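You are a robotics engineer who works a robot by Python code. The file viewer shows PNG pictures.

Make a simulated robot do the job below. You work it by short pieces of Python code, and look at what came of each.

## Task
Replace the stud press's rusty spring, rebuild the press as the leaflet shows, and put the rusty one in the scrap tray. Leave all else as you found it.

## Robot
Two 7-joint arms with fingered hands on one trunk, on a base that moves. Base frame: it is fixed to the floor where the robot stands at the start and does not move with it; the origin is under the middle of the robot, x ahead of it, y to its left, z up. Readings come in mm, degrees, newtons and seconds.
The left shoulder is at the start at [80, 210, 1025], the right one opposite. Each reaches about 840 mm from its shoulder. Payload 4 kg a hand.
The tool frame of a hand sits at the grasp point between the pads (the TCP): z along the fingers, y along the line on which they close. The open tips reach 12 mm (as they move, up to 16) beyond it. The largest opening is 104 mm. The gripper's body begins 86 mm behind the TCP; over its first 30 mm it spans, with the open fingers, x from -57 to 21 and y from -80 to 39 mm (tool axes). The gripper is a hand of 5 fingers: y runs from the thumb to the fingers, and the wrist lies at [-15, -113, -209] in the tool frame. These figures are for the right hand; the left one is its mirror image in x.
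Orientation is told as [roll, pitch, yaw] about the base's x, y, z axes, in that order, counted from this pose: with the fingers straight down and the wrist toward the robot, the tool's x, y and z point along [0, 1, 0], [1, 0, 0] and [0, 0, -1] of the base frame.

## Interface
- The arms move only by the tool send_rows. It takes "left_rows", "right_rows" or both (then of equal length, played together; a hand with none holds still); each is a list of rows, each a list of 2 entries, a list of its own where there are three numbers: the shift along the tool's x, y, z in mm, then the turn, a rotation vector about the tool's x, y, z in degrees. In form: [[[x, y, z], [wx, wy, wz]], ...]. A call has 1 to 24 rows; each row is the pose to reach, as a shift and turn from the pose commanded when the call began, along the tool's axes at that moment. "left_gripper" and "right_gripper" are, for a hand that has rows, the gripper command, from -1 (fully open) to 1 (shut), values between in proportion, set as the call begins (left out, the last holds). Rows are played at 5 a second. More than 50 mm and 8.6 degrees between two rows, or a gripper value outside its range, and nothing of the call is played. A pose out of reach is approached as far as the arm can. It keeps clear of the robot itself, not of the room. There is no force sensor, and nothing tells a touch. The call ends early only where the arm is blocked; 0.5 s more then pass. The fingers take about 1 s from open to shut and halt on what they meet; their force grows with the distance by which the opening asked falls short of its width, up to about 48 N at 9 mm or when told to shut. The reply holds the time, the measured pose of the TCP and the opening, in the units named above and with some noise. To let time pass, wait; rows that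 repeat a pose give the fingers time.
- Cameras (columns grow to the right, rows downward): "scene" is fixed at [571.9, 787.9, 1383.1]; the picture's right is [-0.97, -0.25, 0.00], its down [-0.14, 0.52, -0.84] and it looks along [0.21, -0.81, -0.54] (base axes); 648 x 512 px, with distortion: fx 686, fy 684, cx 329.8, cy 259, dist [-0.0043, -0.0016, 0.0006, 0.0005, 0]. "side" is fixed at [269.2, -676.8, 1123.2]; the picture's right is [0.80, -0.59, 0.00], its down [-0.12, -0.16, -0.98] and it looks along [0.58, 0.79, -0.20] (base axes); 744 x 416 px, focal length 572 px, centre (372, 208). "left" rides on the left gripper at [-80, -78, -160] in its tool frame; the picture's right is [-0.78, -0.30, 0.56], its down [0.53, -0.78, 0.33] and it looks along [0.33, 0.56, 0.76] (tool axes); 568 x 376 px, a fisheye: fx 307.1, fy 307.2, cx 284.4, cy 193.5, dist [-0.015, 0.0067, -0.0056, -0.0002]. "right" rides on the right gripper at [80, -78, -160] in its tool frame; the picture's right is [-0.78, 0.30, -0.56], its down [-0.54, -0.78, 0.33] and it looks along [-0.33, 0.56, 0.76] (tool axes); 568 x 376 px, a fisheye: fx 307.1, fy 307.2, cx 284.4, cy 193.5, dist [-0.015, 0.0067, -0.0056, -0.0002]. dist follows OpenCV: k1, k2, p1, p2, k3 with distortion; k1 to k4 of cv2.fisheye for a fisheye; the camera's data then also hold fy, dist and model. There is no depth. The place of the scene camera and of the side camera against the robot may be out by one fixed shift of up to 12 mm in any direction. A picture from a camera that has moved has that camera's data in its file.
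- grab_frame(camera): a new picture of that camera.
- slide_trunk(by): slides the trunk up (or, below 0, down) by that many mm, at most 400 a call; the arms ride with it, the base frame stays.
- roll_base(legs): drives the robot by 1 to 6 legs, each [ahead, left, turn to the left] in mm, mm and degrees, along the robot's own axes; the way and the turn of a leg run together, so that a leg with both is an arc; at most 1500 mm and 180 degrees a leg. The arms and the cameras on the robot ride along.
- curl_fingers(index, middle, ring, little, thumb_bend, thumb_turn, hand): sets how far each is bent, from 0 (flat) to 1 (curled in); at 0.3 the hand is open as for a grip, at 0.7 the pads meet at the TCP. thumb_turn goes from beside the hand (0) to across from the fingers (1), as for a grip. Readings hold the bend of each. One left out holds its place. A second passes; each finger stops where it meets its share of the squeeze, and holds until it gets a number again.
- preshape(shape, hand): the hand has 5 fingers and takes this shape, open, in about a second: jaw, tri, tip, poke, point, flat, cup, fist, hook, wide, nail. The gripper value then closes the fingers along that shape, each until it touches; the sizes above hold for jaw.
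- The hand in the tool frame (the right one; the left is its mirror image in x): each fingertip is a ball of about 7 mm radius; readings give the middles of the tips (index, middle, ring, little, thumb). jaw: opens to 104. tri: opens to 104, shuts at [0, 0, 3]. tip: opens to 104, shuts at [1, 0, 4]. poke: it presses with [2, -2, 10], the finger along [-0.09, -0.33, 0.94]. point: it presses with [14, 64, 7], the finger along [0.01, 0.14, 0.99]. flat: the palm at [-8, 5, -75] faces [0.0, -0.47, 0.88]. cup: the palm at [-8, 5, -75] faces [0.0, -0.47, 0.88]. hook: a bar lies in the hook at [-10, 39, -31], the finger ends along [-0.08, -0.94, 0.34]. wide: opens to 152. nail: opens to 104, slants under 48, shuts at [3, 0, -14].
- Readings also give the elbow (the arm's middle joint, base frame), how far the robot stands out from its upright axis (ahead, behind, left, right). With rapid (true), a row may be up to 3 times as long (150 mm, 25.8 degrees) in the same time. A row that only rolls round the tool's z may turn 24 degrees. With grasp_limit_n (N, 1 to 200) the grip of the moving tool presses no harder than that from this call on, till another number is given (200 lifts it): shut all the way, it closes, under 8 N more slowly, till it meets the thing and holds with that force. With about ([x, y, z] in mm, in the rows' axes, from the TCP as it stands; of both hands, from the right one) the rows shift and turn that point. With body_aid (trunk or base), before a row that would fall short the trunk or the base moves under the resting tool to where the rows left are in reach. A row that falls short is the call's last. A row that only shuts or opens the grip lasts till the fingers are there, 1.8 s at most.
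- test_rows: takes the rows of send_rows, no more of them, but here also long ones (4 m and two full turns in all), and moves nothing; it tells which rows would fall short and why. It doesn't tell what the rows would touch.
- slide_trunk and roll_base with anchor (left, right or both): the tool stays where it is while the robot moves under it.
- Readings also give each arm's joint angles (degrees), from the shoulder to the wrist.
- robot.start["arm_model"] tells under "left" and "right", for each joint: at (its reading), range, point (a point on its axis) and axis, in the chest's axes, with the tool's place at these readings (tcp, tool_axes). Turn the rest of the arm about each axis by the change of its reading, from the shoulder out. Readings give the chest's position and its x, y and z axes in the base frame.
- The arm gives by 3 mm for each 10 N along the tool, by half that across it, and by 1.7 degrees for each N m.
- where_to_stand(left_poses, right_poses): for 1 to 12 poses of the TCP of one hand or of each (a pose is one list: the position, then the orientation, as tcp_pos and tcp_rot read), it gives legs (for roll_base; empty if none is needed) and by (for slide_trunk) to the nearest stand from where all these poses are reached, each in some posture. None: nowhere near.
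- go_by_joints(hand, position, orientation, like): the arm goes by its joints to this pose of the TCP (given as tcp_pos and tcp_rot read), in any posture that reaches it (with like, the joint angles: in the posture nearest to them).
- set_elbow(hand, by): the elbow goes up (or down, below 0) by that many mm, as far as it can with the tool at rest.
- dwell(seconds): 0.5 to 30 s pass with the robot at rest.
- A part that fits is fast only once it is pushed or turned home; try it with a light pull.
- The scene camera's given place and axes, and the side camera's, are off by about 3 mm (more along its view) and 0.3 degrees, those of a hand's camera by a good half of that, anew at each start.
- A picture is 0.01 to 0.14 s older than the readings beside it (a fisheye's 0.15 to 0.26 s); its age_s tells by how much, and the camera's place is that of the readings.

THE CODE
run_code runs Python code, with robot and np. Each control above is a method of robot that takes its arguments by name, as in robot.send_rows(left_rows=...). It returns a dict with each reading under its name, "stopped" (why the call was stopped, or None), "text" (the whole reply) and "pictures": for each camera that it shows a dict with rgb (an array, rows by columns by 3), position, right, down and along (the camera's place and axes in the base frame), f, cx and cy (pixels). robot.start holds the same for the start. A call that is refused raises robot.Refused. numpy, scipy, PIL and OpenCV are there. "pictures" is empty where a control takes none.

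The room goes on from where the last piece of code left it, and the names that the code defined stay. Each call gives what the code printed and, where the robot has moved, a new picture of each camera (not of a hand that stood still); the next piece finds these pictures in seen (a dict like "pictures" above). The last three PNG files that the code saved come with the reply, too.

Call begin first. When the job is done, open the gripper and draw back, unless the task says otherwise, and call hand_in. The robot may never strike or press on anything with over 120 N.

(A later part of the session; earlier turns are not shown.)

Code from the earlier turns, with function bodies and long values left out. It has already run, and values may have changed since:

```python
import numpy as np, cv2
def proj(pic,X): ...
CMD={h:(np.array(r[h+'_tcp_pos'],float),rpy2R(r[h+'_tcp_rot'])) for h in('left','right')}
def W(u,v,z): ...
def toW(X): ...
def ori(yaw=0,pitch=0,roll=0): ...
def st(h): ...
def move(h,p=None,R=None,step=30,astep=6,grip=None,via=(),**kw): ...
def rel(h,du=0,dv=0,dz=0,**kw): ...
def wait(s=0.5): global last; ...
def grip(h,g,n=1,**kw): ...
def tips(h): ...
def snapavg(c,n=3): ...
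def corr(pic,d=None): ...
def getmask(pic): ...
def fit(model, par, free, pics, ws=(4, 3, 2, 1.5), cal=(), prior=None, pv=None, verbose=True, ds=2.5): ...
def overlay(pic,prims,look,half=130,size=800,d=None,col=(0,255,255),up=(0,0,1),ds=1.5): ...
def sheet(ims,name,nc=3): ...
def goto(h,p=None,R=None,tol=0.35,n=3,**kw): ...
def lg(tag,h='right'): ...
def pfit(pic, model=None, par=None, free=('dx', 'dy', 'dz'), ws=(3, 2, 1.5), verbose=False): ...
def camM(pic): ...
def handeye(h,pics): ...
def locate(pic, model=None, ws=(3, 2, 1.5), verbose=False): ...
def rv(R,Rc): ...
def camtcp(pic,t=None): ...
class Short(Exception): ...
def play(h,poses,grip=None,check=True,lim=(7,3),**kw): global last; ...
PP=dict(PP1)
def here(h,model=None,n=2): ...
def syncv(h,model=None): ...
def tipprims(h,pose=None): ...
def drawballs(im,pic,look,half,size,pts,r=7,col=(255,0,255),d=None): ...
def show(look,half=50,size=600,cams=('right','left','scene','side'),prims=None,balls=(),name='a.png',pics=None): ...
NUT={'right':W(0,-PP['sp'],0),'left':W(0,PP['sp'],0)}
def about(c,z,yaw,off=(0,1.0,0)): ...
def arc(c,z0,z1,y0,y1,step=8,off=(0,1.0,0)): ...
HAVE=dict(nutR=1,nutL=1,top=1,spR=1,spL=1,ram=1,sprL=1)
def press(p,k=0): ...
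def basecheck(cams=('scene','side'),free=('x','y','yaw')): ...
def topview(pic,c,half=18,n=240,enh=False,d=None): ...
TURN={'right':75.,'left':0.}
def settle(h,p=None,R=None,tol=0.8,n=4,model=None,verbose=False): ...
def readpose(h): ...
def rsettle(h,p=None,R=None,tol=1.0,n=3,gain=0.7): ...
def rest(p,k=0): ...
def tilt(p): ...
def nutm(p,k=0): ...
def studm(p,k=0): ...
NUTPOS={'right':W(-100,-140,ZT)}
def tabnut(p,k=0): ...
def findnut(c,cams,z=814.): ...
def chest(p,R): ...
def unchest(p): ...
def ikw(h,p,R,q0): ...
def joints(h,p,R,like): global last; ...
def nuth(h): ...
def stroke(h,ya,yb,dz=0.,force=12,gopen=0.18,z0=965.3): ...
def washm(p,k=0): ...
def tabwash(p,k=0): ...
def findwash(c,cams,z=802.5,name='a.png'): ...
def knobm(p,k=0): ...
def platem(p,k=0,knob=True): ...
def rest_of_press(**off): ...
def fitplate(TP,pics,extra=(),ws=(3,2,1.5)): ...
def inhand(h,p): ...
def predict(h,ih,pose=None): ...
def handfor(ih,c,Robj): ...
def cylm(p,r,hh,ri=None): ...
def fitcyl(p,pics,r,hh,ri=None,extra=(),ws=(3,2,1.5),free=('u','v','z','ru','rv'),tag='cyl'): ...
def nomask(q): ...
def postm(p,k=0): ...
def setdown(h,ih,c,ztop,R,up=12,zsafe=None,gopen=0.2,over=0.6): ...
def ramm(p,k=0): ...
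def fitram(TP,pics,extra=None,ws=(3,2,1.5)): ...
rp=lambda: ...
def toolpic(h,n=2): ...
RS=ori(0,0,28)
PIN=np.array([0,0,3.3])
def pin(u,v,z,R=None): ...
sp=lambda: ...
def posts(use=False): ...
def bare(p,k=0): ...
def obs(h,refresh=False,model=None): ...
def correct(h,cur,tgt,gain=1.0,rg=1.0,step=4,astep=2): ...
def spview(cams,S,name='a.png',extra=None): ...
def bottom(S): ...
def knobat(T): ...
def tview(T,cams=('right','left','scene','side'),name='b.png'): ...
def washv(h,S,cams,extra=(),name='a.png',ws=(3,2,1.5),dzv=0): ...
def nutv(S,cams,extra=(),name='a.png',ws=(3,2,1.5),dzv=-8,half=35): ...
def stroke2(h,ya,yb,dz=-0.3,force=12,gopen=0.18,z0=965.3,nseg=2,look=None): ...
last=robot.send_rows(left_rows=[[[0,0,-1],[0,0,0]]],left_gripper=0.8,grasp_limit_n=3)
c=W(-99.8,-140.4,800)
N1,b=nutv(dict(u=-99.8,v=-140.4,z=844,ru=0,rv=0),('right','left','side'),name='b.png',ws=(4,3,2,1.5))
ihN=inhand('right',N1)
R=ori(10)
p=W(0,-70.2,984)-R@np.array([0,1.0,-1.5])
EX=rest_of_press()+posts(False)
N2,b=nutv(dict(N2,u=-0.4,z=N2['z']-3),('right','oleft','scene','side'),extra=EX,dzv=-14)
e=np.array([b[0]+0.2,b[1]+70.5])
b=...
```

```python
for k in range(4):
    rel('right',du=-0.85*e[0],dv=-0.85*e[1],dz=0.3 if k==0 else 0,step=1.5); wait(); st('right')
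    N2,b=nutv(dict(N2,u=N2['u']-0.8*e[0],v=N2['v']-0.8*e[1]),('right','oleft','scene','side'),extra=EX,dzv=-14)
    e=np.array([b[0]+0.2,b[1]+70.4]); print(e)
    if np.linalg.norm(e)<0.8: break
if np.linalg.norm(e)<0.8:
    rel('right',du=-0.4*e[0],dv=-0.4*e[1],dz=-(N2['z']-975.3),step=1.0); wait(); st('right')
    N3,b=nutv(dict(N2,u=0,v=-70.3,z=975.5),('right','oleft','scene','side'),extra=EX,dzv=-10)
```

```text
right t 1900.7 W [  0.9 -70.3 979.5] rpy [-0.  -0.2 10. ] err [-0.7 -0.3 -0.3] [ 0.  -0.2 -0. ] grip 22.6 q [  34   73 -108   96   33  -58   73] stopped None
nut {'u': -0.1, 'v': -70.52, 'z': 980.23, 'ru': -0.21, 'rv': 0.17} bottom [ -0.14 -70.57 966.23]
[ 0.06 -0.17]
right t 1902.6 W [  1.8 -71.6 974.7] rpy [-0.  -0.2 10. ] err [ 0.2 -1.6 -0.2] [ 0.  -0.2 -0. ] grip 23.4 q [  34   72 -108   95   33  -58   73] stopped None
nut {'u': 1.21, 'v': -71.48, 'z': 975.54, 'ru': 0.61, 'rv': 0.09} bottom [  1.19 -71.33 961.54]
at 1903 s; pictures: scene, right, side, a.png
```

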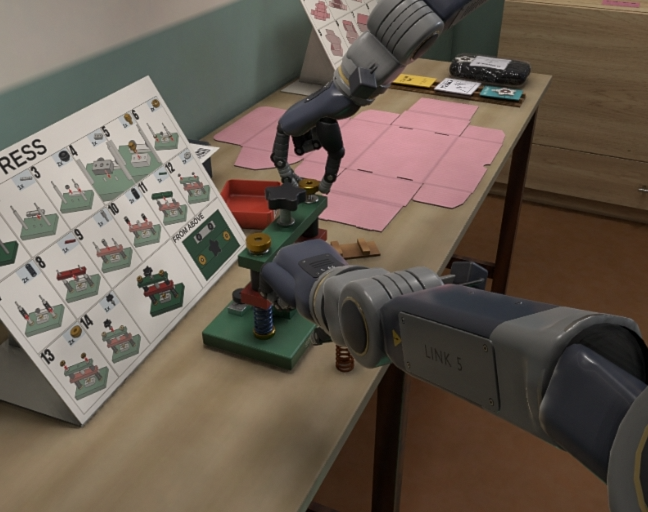

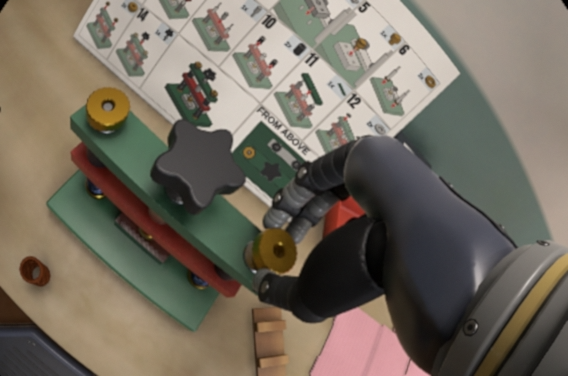

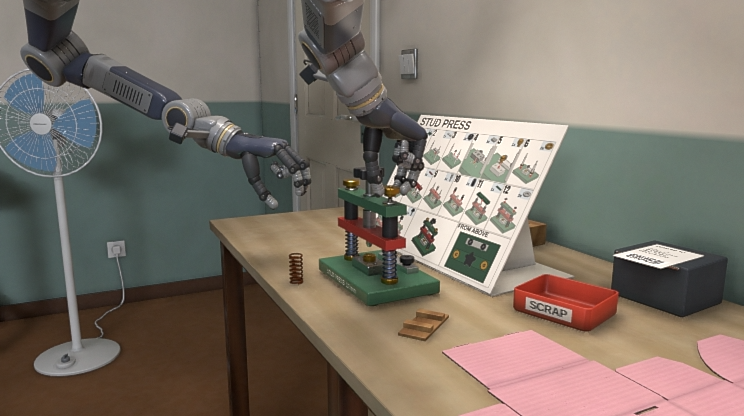

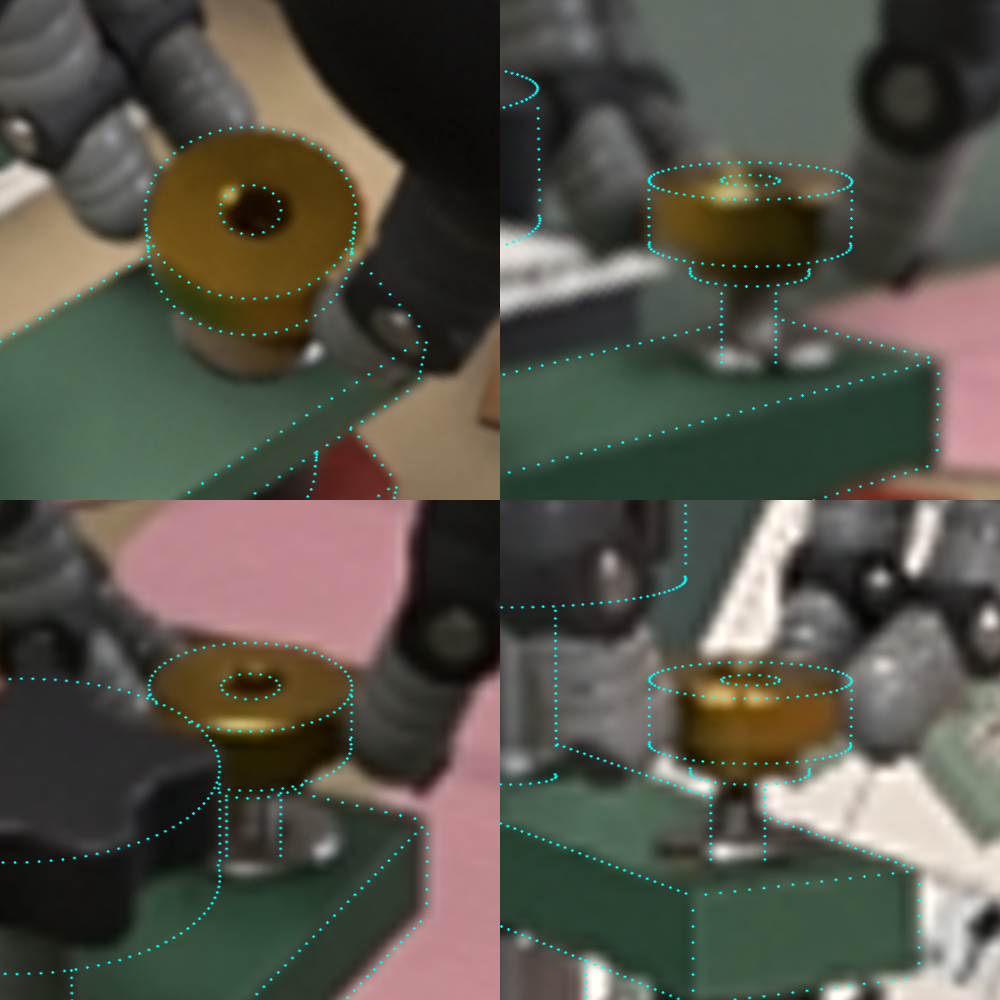

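```python
rel('right',du=-0.9,dv=0.6,dz=-1,step=1.0); rel('right',dz=-3.4,step=1.0); wait(); st('right'); tips('right')
N4,b=nutv(dict(N3,u=0.3,v=-70.6,z=971.8),('right','oleft','scene','side'),extra=EX,dzv=-8)
```

```text
right t 1904.8 W [  0.4 -69.6 971.3] rpy [-0.  -0.2 10. ] err [-0.3 -0.2  0.8] [ 0.  -0.2 -0. ] grip 24.0 q [  34   71 -109   95   32  -58   74] stopped None
tri 24.0 [0.62, 0.62, 1.0, 1.0, 0.59, 1.0] [[8.0, 16.2, 4.8], [-8.8, 16.9, 4.2], [-25.9, -5.4, -65.0], [-37.7, -6.3, -71.0], [-0.8, -20.8, 2.1]]
nut {'u': 0.62, 'v': -68.93, 'z': 972.08, 'ru': -2.28, 'rv': 0.27} bottom [  0.56 -69.49 958.09]
at 1905 s; pictures: scene, right, side, a.png
```

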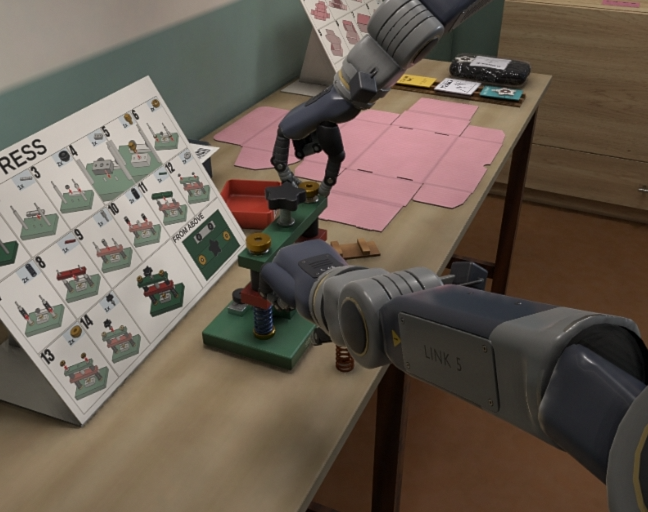

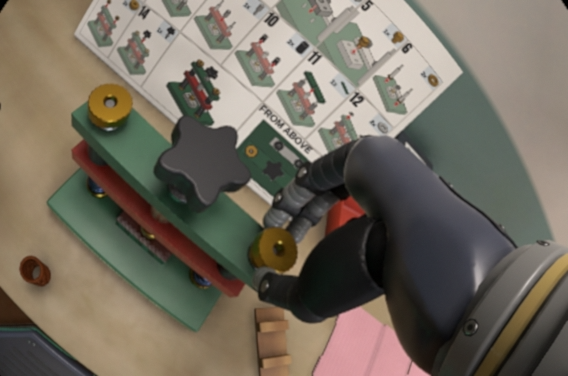

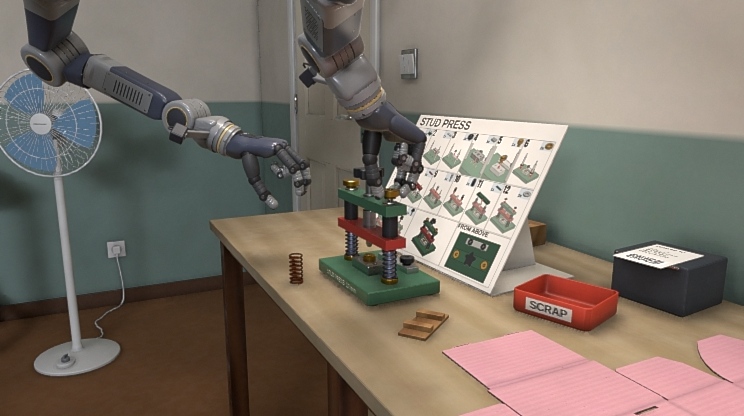

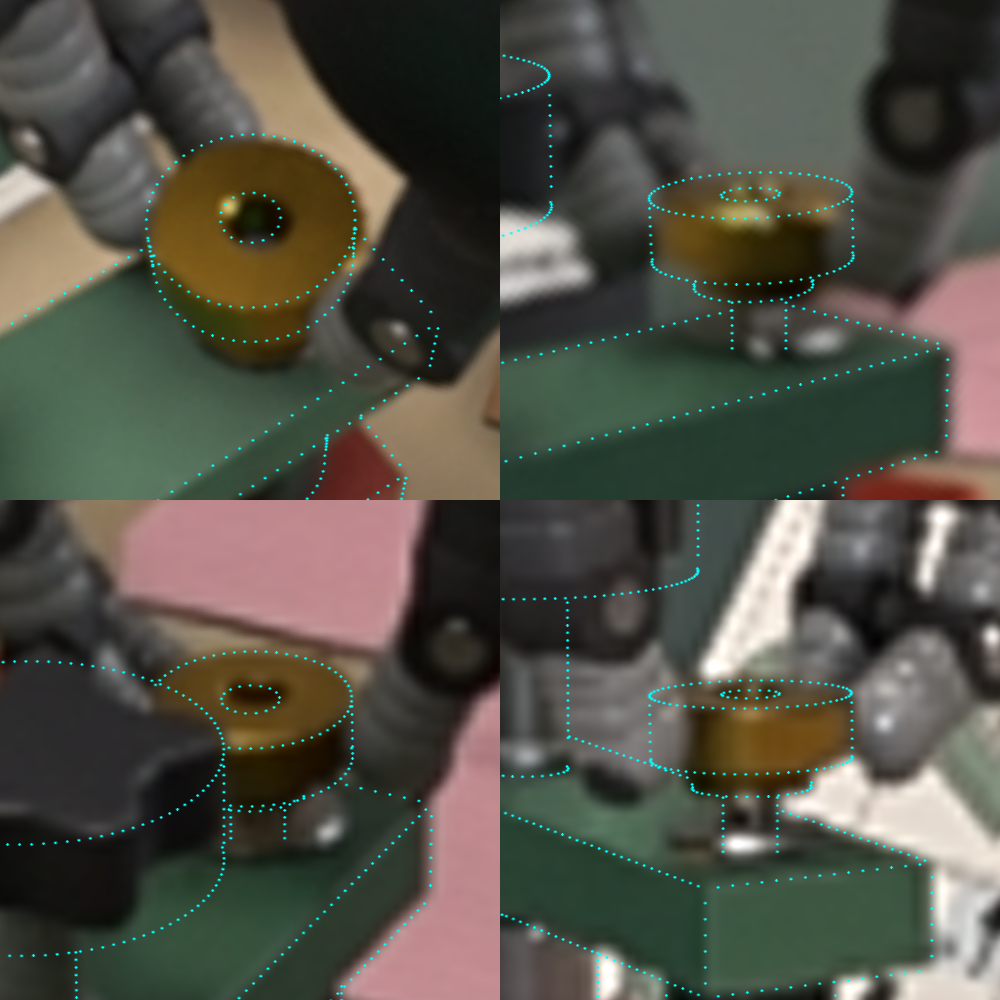

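```python
z=CMD['right'][0][2]-0.5
NUT['right']=W(0.1,-70.4,0)
play('right',[about(NUT['right'],z,10)]); play('right',arc(NUT['right'],z,z-0.3,10,-42,step=6)); st('right')
grip('right',0.18,grasp_limit_n=12)
HAVE['nutR']=1; PP['dnR']=5.0; TURN['right']=-52
play('right',arc(NUT['right'],z-0.3,970.3,-42,40,step=8)); wait(); print('rise',nuth('right'))
for i in range(4): stroke('right',40,-42,dz=-0.7,force=12)
show(W(0,-70,962),half=35,size=500,cams=('right','left','side'),pics={'left':obs('left')})
```

```text
right t 1907.5 W [ -0.7 -69.2 970.1] rpy [  0.   -0.4 -41.7] err [-0.1  0.5  0.4] [-0.3 -0.3  0.3] grip 22.2 q [ 15  63 -94  82  29 -97 113] stopped None
rise 4.819211020163229
turned -134 rise 4.47 w 24.3 25.2 err0 [-0.9  0.2 -0.2] err1 [-1.3  0.3  0.2] lag -0.3
turned -216 rise 4.29 w 25.4 24.6 err0 [-0.3  0.3  0.3] err1 [-0.6  1.  -0.9] lag -0.1
turned -298 rise 3.83 w 22.4 20.5 err0 [0.3 0.6 0.5] err1 [-0.2  0.9  1.2] lag 0.4
turned -380 rise 3.44 w 22.9 22.5 err0 [0.1 0.2 0.9] err1 [-0.3  0.7 -0.5] lag -0.1
at 1956 s; pictures: scene, right, side, a.png
```

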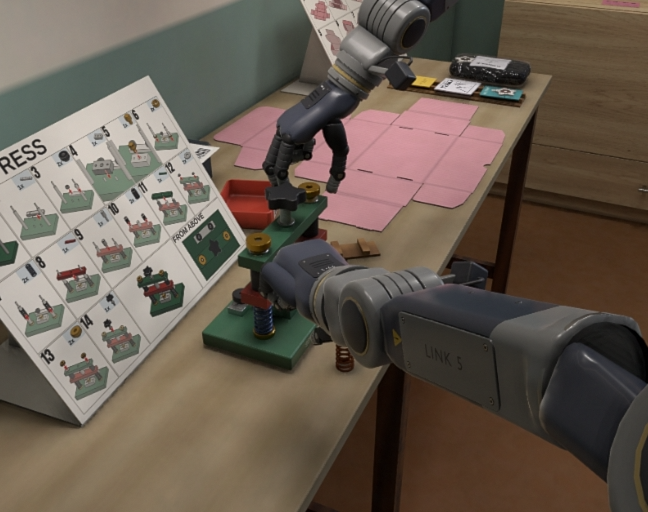

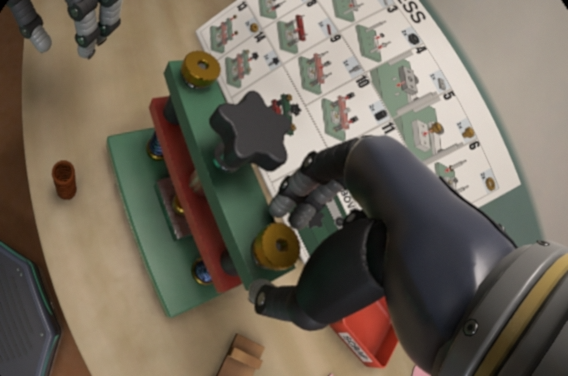

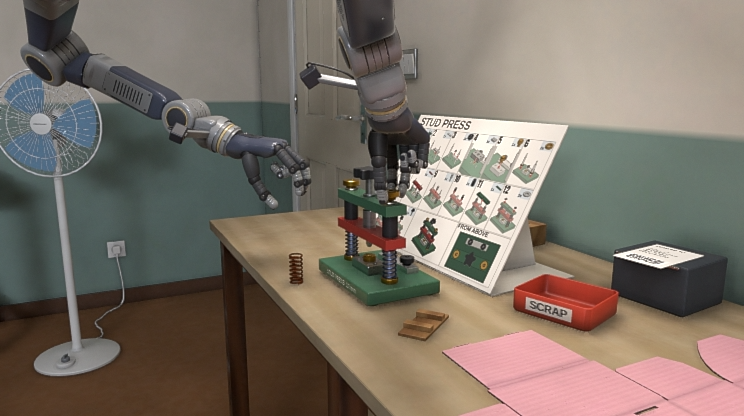

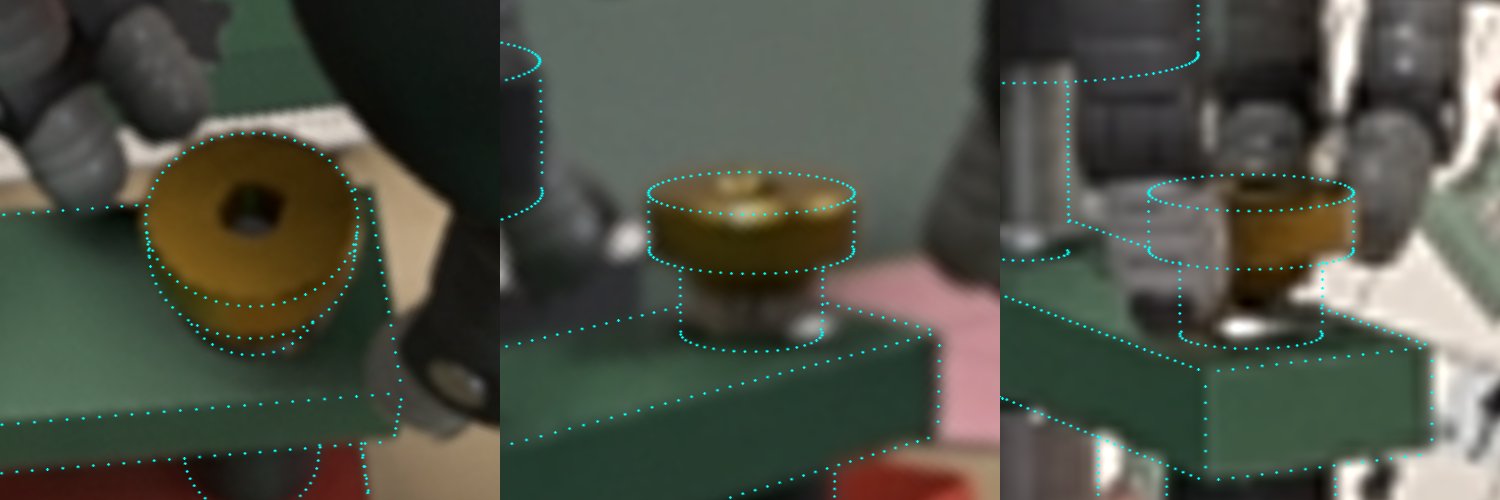

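```python
while TURN['right']>-1330:
    d=stroke('right',40,-42,dz=-0.5,force=12)
    if d<0.3: break
show(W(0,-70,962),half=35,size=500,cams=('right','left','side'),pics={'left':obs('left')})
```

```text
turned -462 rise 3.09 w 24.1 22.5 err0 [ 0.7 -0.2  0.4] err1 [-0.1 -0.8 -0.2] lag -0.3
turned -544 rise 2.89 w 22.4 21.9 err0 [-0.2  0.9 -0.2] err1 [0.1 0.5 0.4] lag -0.0
turned -626 rise 2.62 w 25.0 22.6 err0 [ 1.1 -0.  -0.5] err1 [ 0.2 -0.  -0.4] lag 0.2
turned -708 rise 2.40 w 22.9 22.7 err0 [-0.1  0.4  0.7] err1 [ 0.5 -0.5  1.3] lag -0.0
turned -790 rise 1.98 w 24.1 22.9 err0 [-0.8  0.3  0.3] err1 [0.2 0.5 1.4] lag -0.1
turned -872 rise 1.64 w 22.7 20.1 err0 [ 0.  -0.3 -0.3] err1 [-0.6 -1.8 -0.5] lag -0.3
turned -954 rise 1.50 w 20.5 21.2 err0 [-0.2 -0.   0.4] err1 [-0.3 -0.8  0.5] lag 0.2
turned -1036 rise 1.45 w 23.7 22.0 err0 [ 0.1  0.2 -0.6] err1 [-0.6 -0.6  1.1] lag -0.0
turned -1118 rise 1.03 w 22.7 20.4 err0 [-0.2  0.3  0.3] err1 [0.1 0.4 1.2] lag -0.0
turned -1200 rise 1.01 w 22.4 21.3 err0 [-0.1  0.  -0.2] err1 [-0.6 -0.1 -0.4] lag 0.1
turned -1282 rise 0.58 w 21.6 21.8 err0 [ 0.3 -0.3 -0.3] err1 [ 1.1 -0.1 -0. ] lag -0.0
turned -1364 rise 0.26 w 24.3 22.2 err0 [-0.6 -0.4 -0.2] err1 [ 0.1  0.3 -0.6] lag 0.1
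at 2096 s; pictures: scene, side, a.png
```

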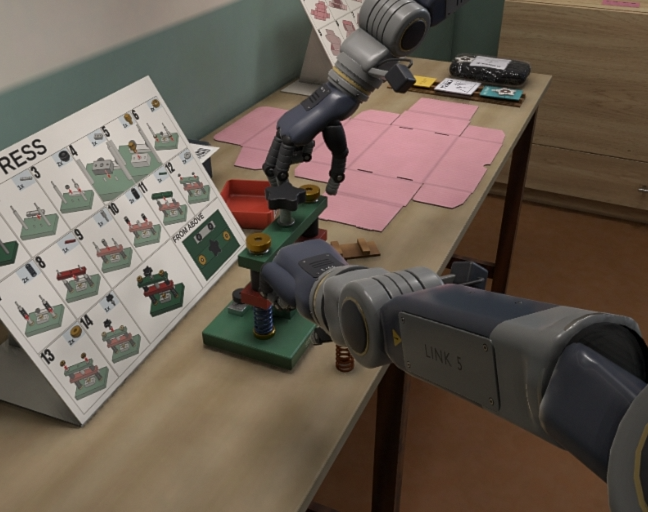

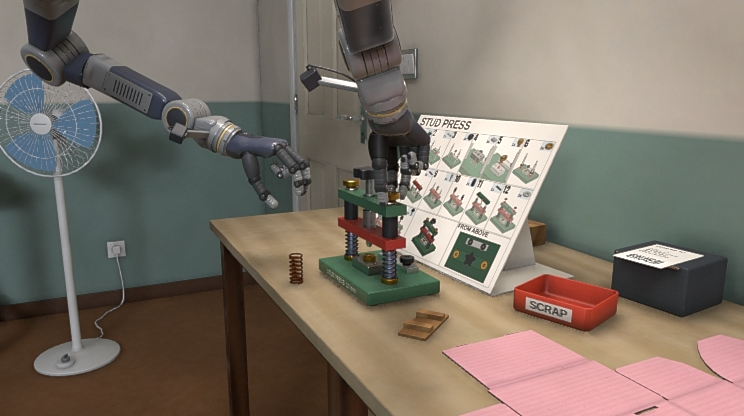

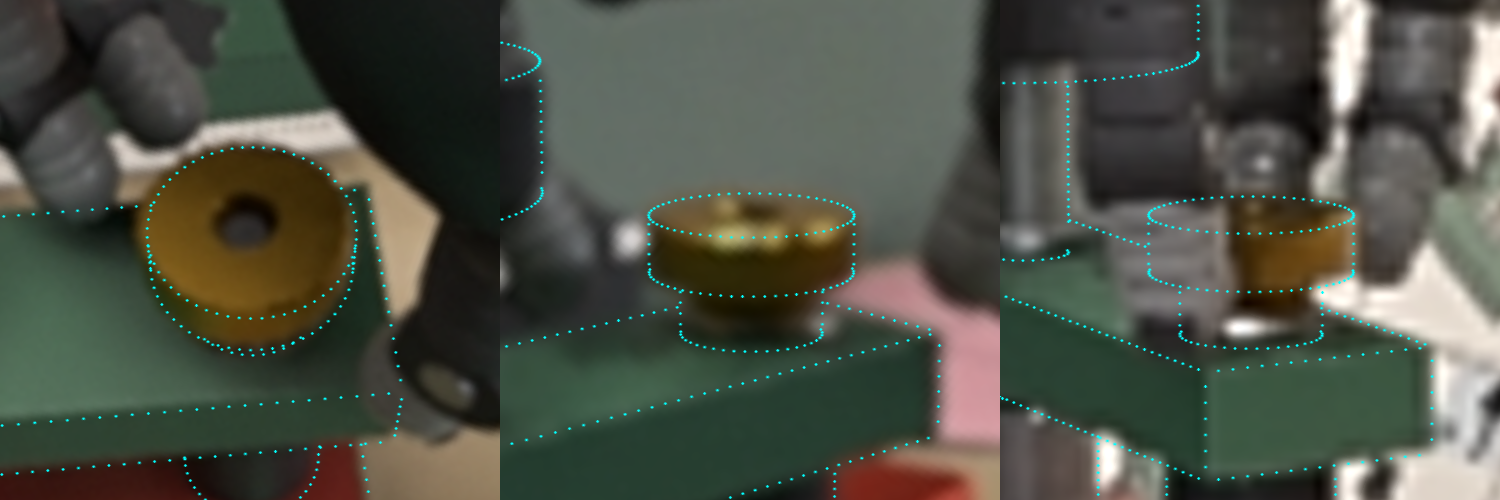

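```python
for i in range(5): stroke2('right',30,-15,dz=-0.2,force=13,nseg=2)
```

```text
start 23.4 [[8.7, 17.9, 3.2], [-9.2, 19.0, 4.3], [0.3, -18.8, 3.1]]
  at 8 23.5 [[8.7, 17.9, 3.2], [-9.2, 19.0, 4.3], [-1.0, -19.0, 1.9]] lag 0.1 [-0.4  0.7 -0.3]
  at -15 23.5 [[9.3, 19.7, 4.0], [-9.2, 19.0, 4.3], [-1.0, -19.0, 1.9]] lag 0.2 [-0.5  0.5 -0.1]
turned -1409 rise 0.53
  start 24.9 [[8.7, 19.1, 4.3], [-8.1, 17.5, 3.6], [0.0, -18.6, 2.1]]
  at 8 23.7 [[8.7, 19.1, 4.3], [-8.7, 18.0, 4.9], [-0.6, -18.4, 2.0]] lag 0.1 [-0.2 -0.4  0.4]
  at -15 22.7 [[9.2, 17.9, 3.9], [-8.7, 18.0, 4.9], [-0.8, -19.0, 3.1]] lag 0.1 [-0.1 -0.6  0.5]
turned -1454 rise -0.03
  start 25.0 [[8.1, 18.3, 3.1], [-8.1, 18.4, 3.6], [-0.1, -19.4, 0.9]]
  at 8 23.4 [[8.5, 17.8, 2.5], [-8.8, 17.0, 3.9], [-1.1, -20.1, 2.3]] lag 0.2 [ 0.7  0.1 -0.3]
  at -15 23.4 [[8.5, 17.8, 2.5], [-8.8, 17.0, 3.9], [-0.6, -19.2, 1.5]] lag 0.3 [ 0.2 -0.1  0. ]
turned -1499 rise -0.10
  start 23.6 [[8.4, 18.8, 3.7], [-9.1, 17.8, 4.5], [-0.5, -20.7, 3.7]]
  at 8 22.8 [[9.0, 18.4, 4.5], [-9.1, 17.8, 4.5], [-4.6, -19.4, 2.8]] lag 0.3 [1.7 0.2 0.6]
  at -15 22.7 [[8.7, 18.0, 4.6], [-9.0, 17.0, 4.3], [-1.2, -19.1, 1.6]] lag 0.5 [ 1.4 -0.4  1. ]
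turned -1544 rise -0.00
  start 23.8 [[9.1, 18.7, 4.2], [-9.4, 18.6, 3.4], [0.5, -19.1, 3.4]]
  at 8 22.4 [[9.7, 18.1, 3.8], [-8.7, 17.0, 3.8], [-3.4, -19.3, 1.9]] lag 0.3 [-0.2 -0.7  0.3]
  at -15 22.1 [[9.5, 18.9, 3.4], [-8.7, 17.0, 3.8], [-0.1, -19.1, 2.7]] lag 0.4 [ 0.3 -1.5 -0.7]
turned -1589 rise -0.08
at 2150 s; pictures: scene, side
```

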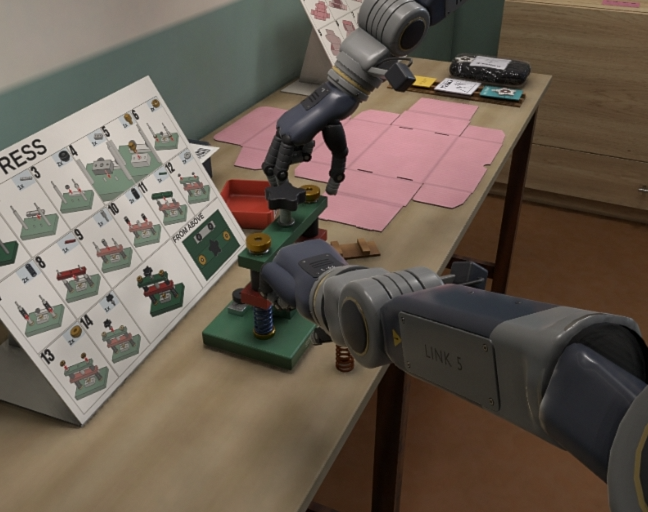

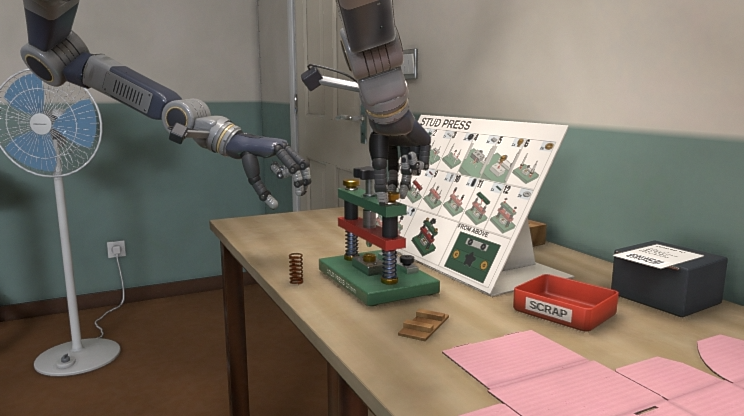

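```python
for i in range(3): stroke2('right',20,2,dz=0,force=26,nseg=2)
rel('right',dz=50,step=10); wait(); print(nuth('right')); basecheck()
show(W(0,0,940),half=110,size=700,cams=('right','left','scene','side'),pics={'left':obs('left')},prims=press(PP)+knobat(dict(u=0.2,v=-0.5,z=950.05)))
```

```text
start 21.4 [[8.3, 18.5, 3.7], [-9.4, 18.4, 3.3], [0.3, -18.3, 3.0]]
  at 11 19.8 [[8.5, 17.2, 3.9], [-8.3, 17.3, 4.0], [-2.6, -18.6, 1.9]] lag 0.3 [0.3 0.9 0.1]
  at 2 18.9 [[9.8, 17.3, 3.5], [-9.0, 17.8, 3.6], [-5.4, -18.1, 2.1]] lag 0.6 [0.4 1.2 0. ]
turned -1607 rise 0.05
  start 22.9 [[8.1, 19.5, 3.9], [-8.7, 20.2, 3.9], [1.3, -17.8, 3.6]]
  at 11 20.6 [[9.4, 19.3, 3.9], [-8.7, 20.2, 3.9], [-3.0, -15.7, 3.2]] lag 0.4 [-1.6  1.7 -1.2]
  at 2 19.6 [[9.6, 17.9, 3.9], [-8.7, 20.2, 3.9], [-4.0, -15.5, 2.5]] lag 0.2 [-1.4  1.1 -1.3]
turned -1625 rise -0.12
  start 21.4 [[9.8, 18.1, 3.5], [-10.0, 17.1, 3.8], [0.3, -18.4, 3.2]]
  at 11 19.8 [[10.0, 18.2, 4.5], [-10.0, 17.1, 3.8], [-2.2, -17.9, 2.3]] lag 0.4 [-0.6  0.2 -1.5]
  at 2 19.0 [[9.5, 16.3, 3.6], [-10.0, 17.1, 3.8], [-4.8, -17.1, 1.5]] lag 0.4 [ 0.5  0.4 -1.8]
turned -1643 rise -0.16
-0.05995873550866163
press shift [0.22 0.37] yaw 0.02 {}
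at 2181 s; pictures: scene, right, side, a.png
```

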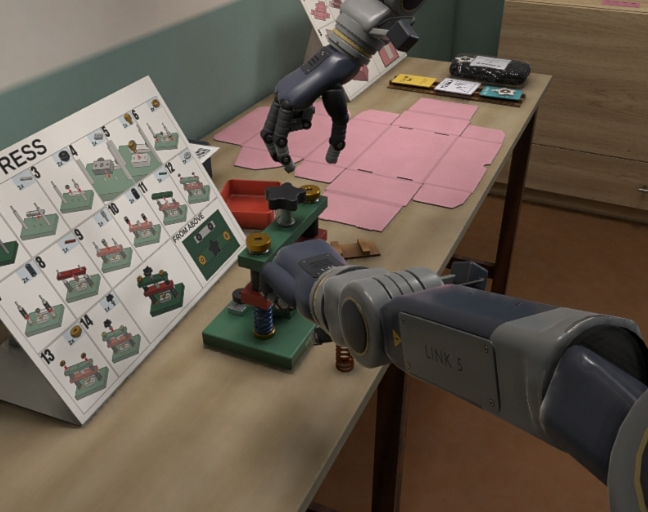

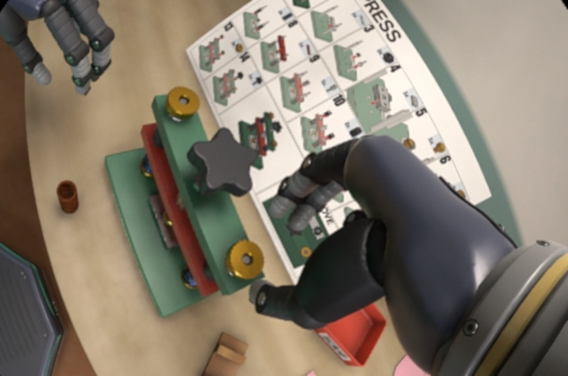

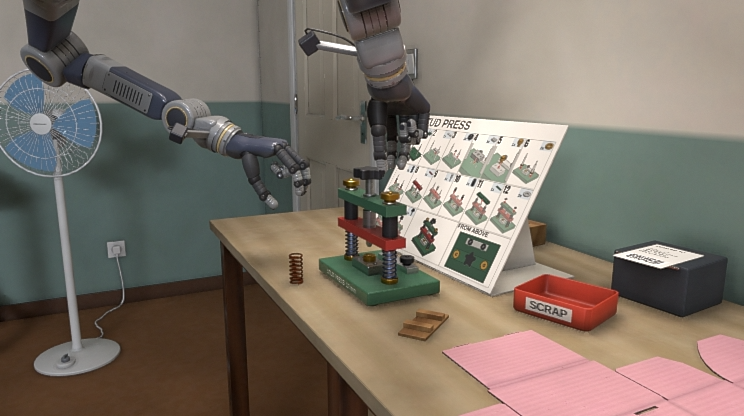

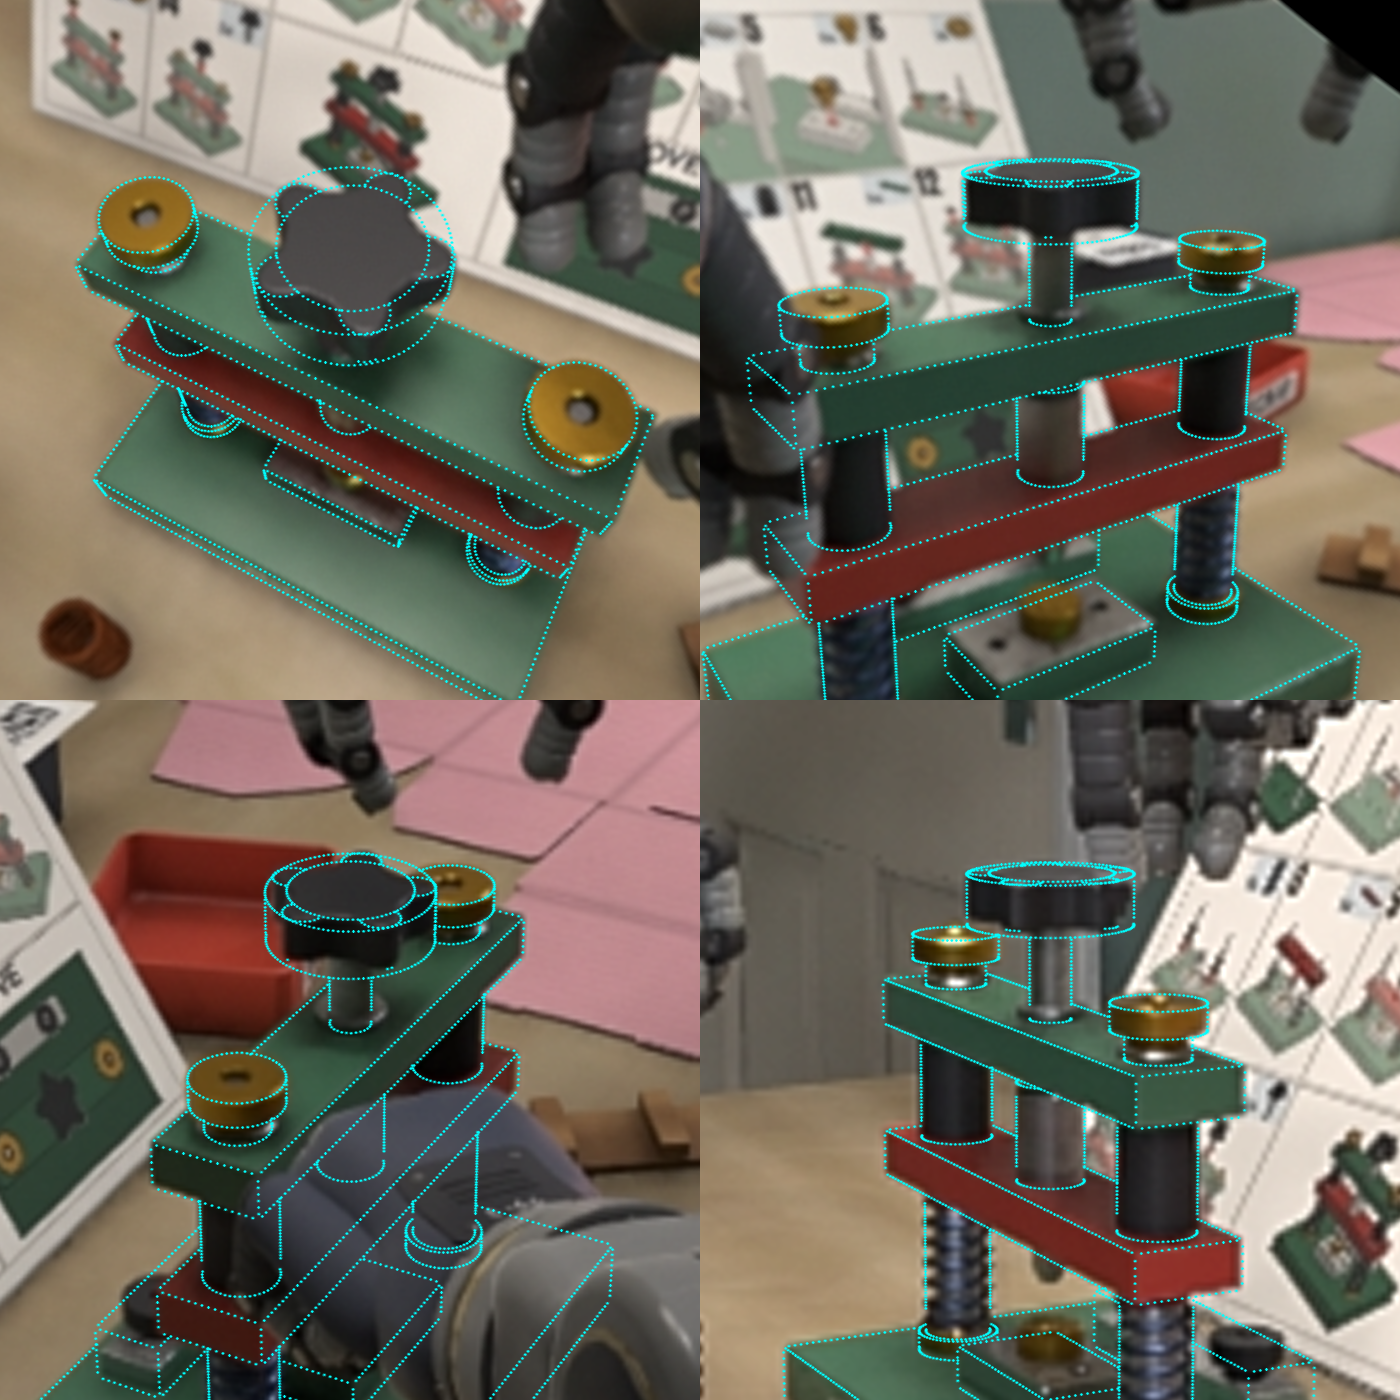

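```python
wait(0.5); st('right'); st('left')
grip('right',-0.25,grasp_limit_n=15)
move('right',W(1.5,-0.3,1030),ori(0),step=15,via=[(CMD['right'][0]+[0,0,15],CMD['right'][1])]); print(rsettle('right'))
def knobfit(K0,cams=('right','oleft','scene','side'),name='a.png'):
    pics=[obs(k[1:]) if k[0]=='o' else snapavg(k,2) for k in cams]
    ex=[e for e in rest_of_press() if abs(e[3][0]-26)>1e-6]
    K,_,_=fit(lambda p,k:knobat(p)+ex,K0,['u','v','z','ka'],pics,ws=(3,2,1.5),verbose=False,ds=1.5)
    print('knob',{k:round(float(v),2) for k,v in K.items()})
    sheet([overlay(q,knobat(K)+[(a,o,R,s,True) for a,o,R,s,u in ex],W(0,0,975),half=50,size=500) for q in pics],name,nc=2)
    return K
K1=knobfit(dict(u=0.2,v=-0.5,z=950.05,ka=0.))
P1=fitplate(dict(u=0.2,v=-0.5,z=950.05,ru=0,rv=0,rz=0),[snapavg('right',2),obs('left'),snapavg('scene',2),snapavg('side',2)],extra=rest_of_press(top=0))
```

```text
right t 2181.8 W [  -0.5  -70.4 1012.5] rpy [ 0.   0.3 40. ] err [ 0.1  0.7 -2.8] [-0.2  0.2 -0. ] grip 41.8 q [  38   85 -111   94   63  -36   31] stopped None
left t 2181.8 W [-94.8 138.9 935.9] rpy [ -0.4 -27.  -39.8] err [ 0.2 -1.1  0.9] [-0.3  0.2 -0. ] grip 41.8 q [  87   55 -133  102   38   -1    3] stopped None
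[-0.9  -0.21 -0.47]
knob {'u': 0.48, 'v': -1.88, 'z': 949.69, 'ka': -1.02}
plate {'u': -0.02, 'v': -0.09, 'z': 950.29, 'ru': 0.03, 'rv': -0.14, 'rz': -0.05}
at 2187 s; pictures: scene, right, side, a.png
```

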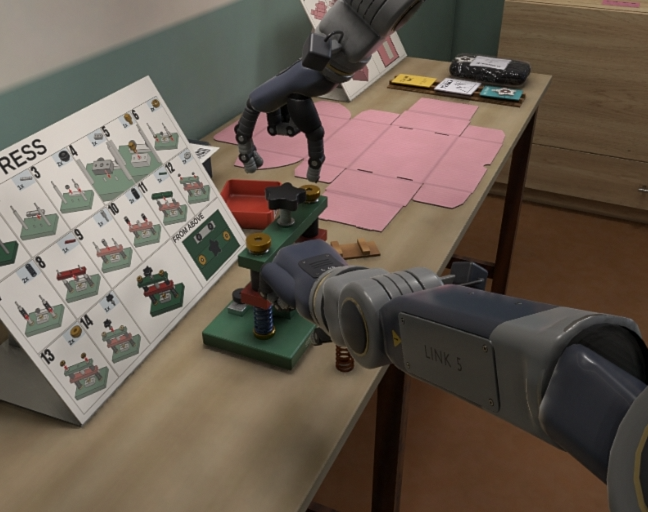

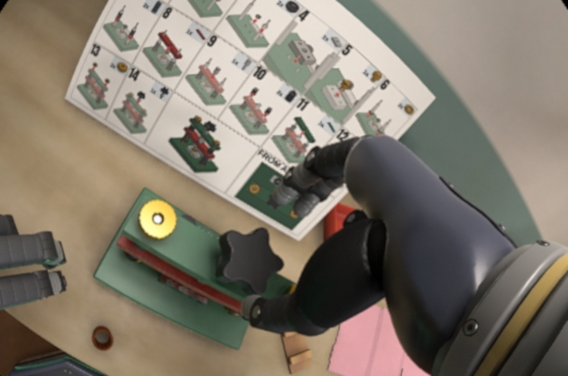

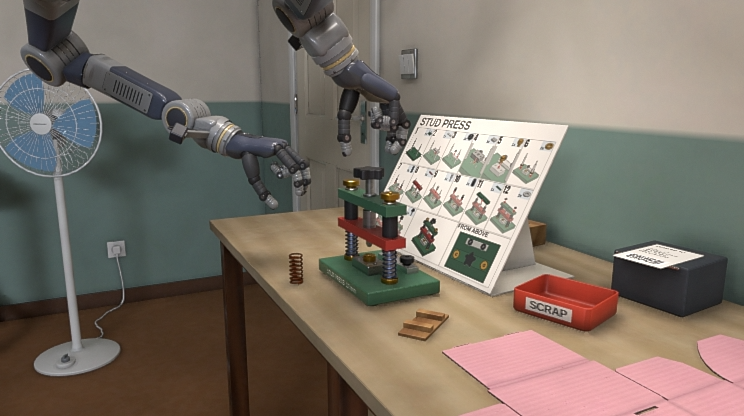

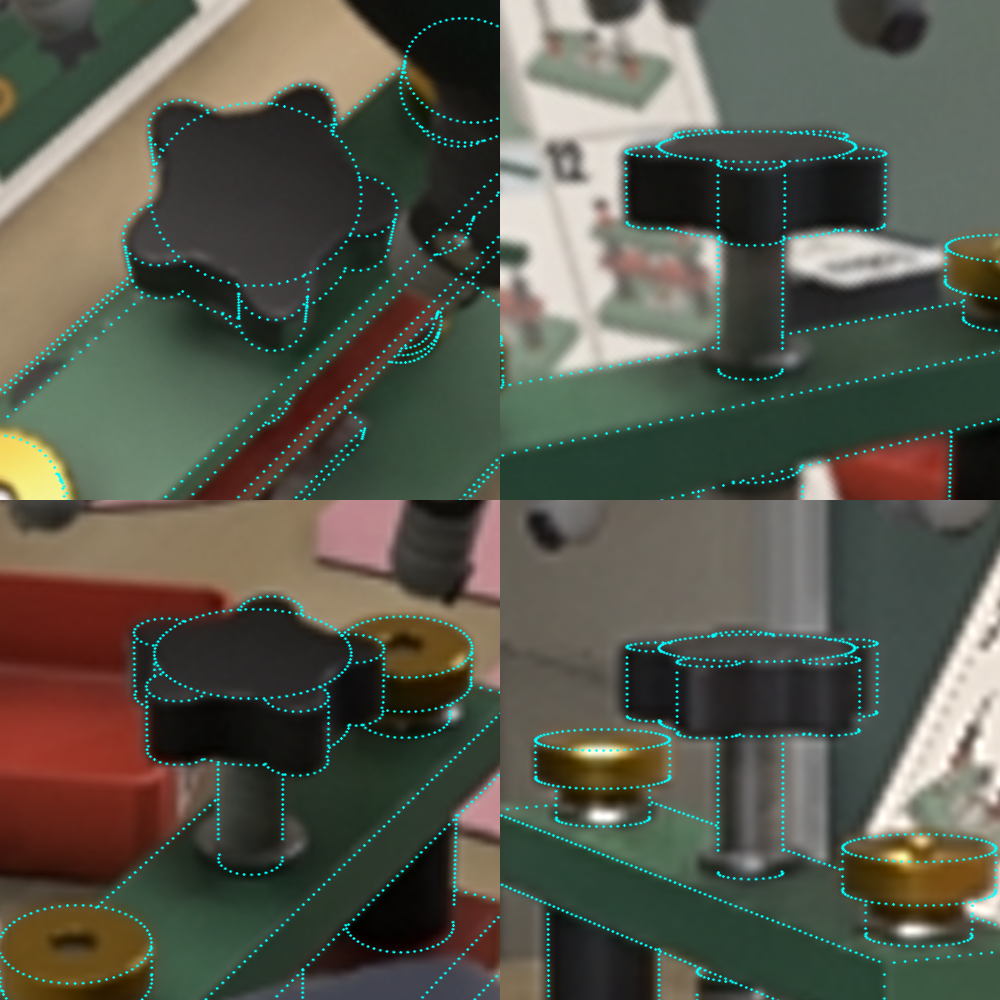

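```python
kc=W(0.3,-0.8,0)
move('right',*about(kc,1003,0,(0,-1.2,0)),step=8); print(rsettle('right'))
move('right',*about(kc,992.4,0,(0,-1.2,0)),step=4); print(rsettle('right'))
grip('right',1,grasp_limit_n=14); wait(); tips('right')
play('right',arc(kc,992.4,992.4,0,-8,step=2,off=(0,-1.2,0))); wait(); tips('right'); st('right')
grip('right',-0.3,grasp_limit_n=14); wait()
play('right',arc(kc,992.4,992.4,-8,0,step=4,off=(0,-1.2,0)))
move('right',W(1.5,-0.3,1030),ori(0),step=8); wait()
K2=knobfit(K1); basecheck()
```

```text
[ 0.01 -0.09 -0.33]
[-0.26  0.05 -0.21]
tri 39.4 [0.55, 0.56, 1.0, 1.0, 0.55, 1.0] [[8.4, 27.3, 3.5], [-8.7, 25.8, 3.7], [-25.0, -6.0, -65.9], [-37.2, -5.5, -69.8], [-0.6, -28.5, 2.7]]
tri 37.9 [0.55, 0.56, 1.0, 1.0, 0.57, 1.0] [[9.3, 26.5, 4.3], [-8.7, 25.8, 3.7], [-24.5, -3.3, -65.7], [-37.2, -5.5, -69.8], [-3.5, -29.4, 4.0]]
right t 2198.8 W [  1.4  -1.  991.9] rpy [ 0.  0. -7.] err [-0.1 -0.1 -0.5] [0. 0. 1.] grip 37.9 q [  14   73 -103   87   35  -76   94] stopped None
knob {'u': -0.51, 'v': -0.58, 'z': 950.12, 'ka': -0.18}
press shift [0.23 0.23] yaw 0.01 {}
at 2203 s; pictures: scene, right, side, a.png
```

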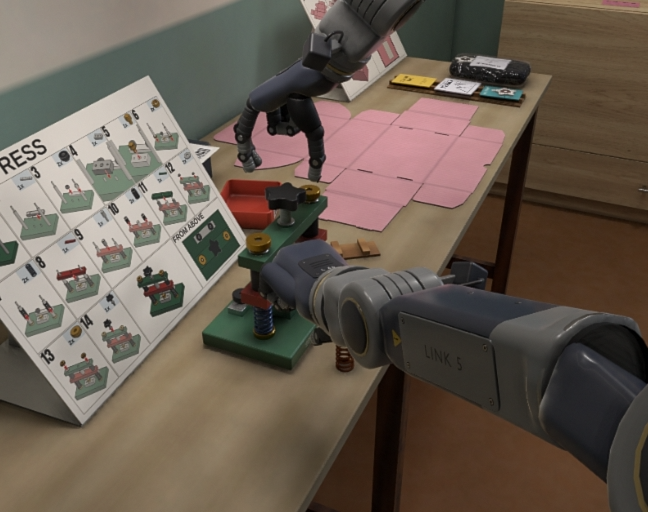

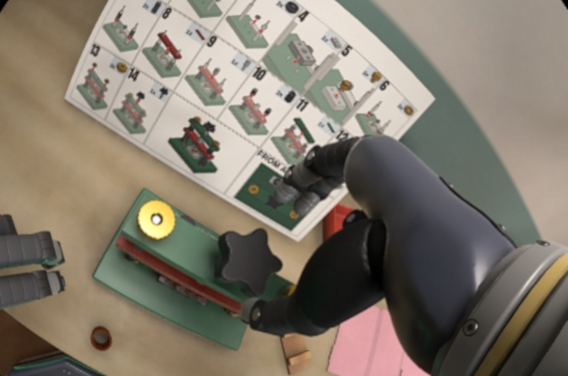

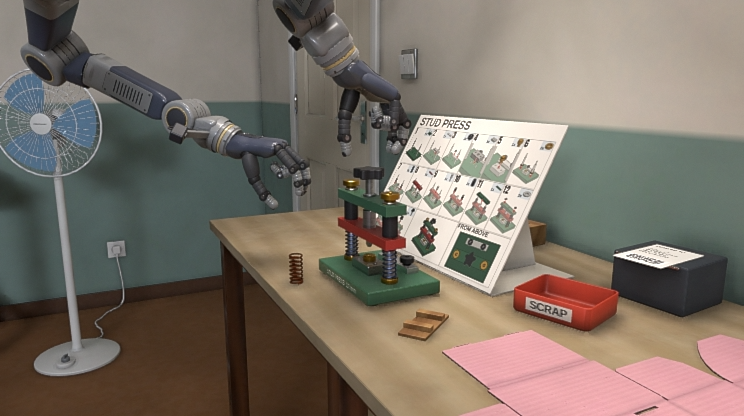

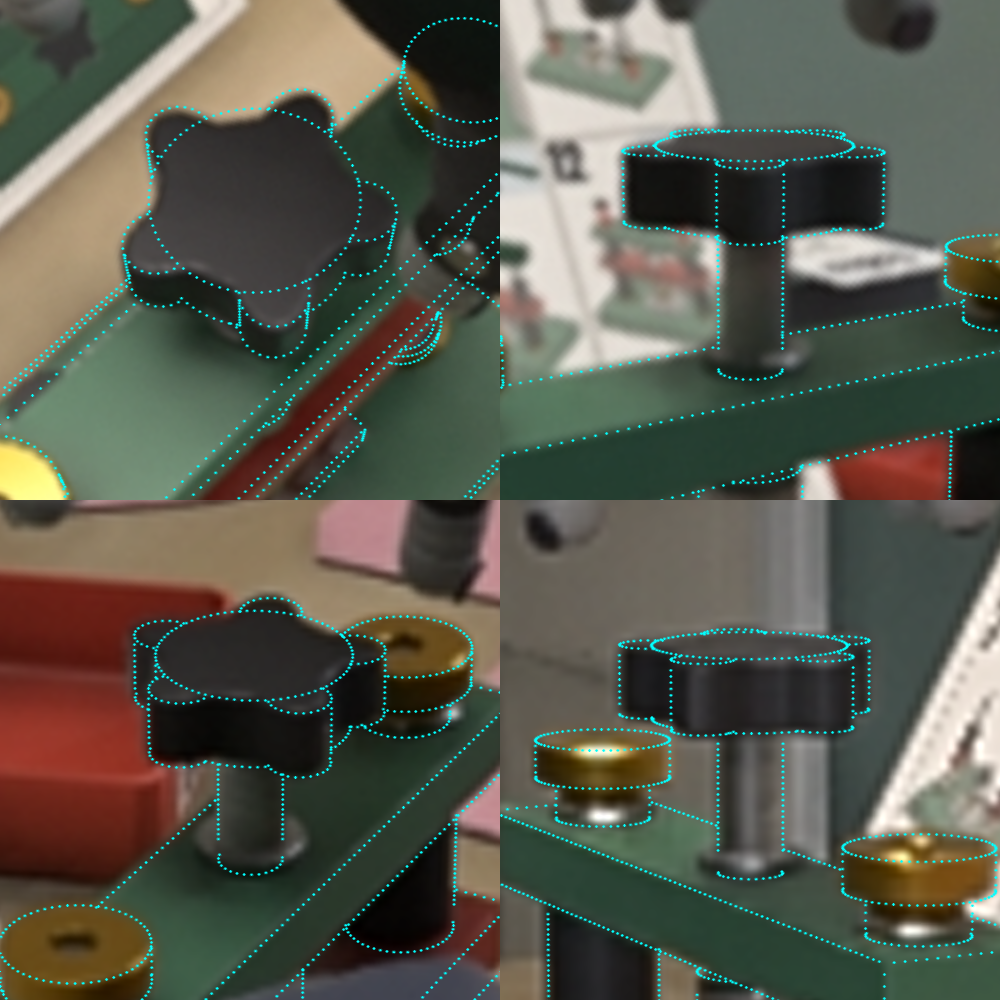

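```python
move('left',W(-80,300,1000),ori(-10),step=20,via=[(W(-100,200,980),ori(-25,-12))]); st('left')
move('left',W(-150,360,1130),ori(0),step=25); st('left')
move('right',W(60,-250,1000),ori(-20),step=25,via=[(W(0,-120,1040),ori(-10))]); wait(); st('right')
pics=[snapavg(k,2) for k in ('right','scene','side')]
def onplane(q,uv,z):
    from scipy.optimize import least_squares as ls
    qq=corr(q,None)
    s=ls(lambda x:np.ravel(proj(qq,np.array([[x[0],x[1],z]])))-np.array(uv,float),[950.,-200.]); return toW(np.r_[s.x,z])
for uv in [(514,290),(545,274),(618,292),(590,310)]: print(onplane(pics[2],uv,835).round(0))
for uv in [(226,180),(282,181),(273,212)]: print(onplane(pics[1],uv,835).round(0))
sheet([overlay(q,[],W(190,-250,820),half=110,size=600) for q in pics],'a.png')
print(RS.round(2),PIN)
```

```text
left t 2205.9 W [-81.4 300.9 999.2] rpy [ -0.1   0.1 -10.2] err [-1.4  0.9 -0.8] [-0.1  0.1 -0.2] grip 41.8 q [  90   59 -103  111   46  -54   18] stopped None
left t 2207.7 W [-148.5  360.5 1132.1] rpy [ 0.1 -0.2 -0. ] err [1.5 0.5 2.1] [ 0.1 -0.2 -0. ] grip 41.8 q [105  75 -84 126  69 -68  20] stopped None
right t 2210.9 W [  61.2 -250.  1002.1] rpy [ -0.2  -0.1 -19.8] err [ 1.2 -0.   2.1] [-0.2 -0.   0.2] grip 68.0 q [  48   79 -107   88   41  -60   79] stopped None
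[ 131. -210.  835.]
[ 224. -176.  835.]
[ 260. -285.  835.]
[ 170. -316.  835.]
[ 265. -277.  835.]
[ 171. -314.  835.]
[ 132. -205.  835.]
[[ 0.14  0.99  0.08]
 [ 0.87 -0.16  0.46]
 [ 0.47 -0.   -0.88]] [0.  0.  3.3]
at 2211 s; pictures: scene, right, left, side, a.png
```

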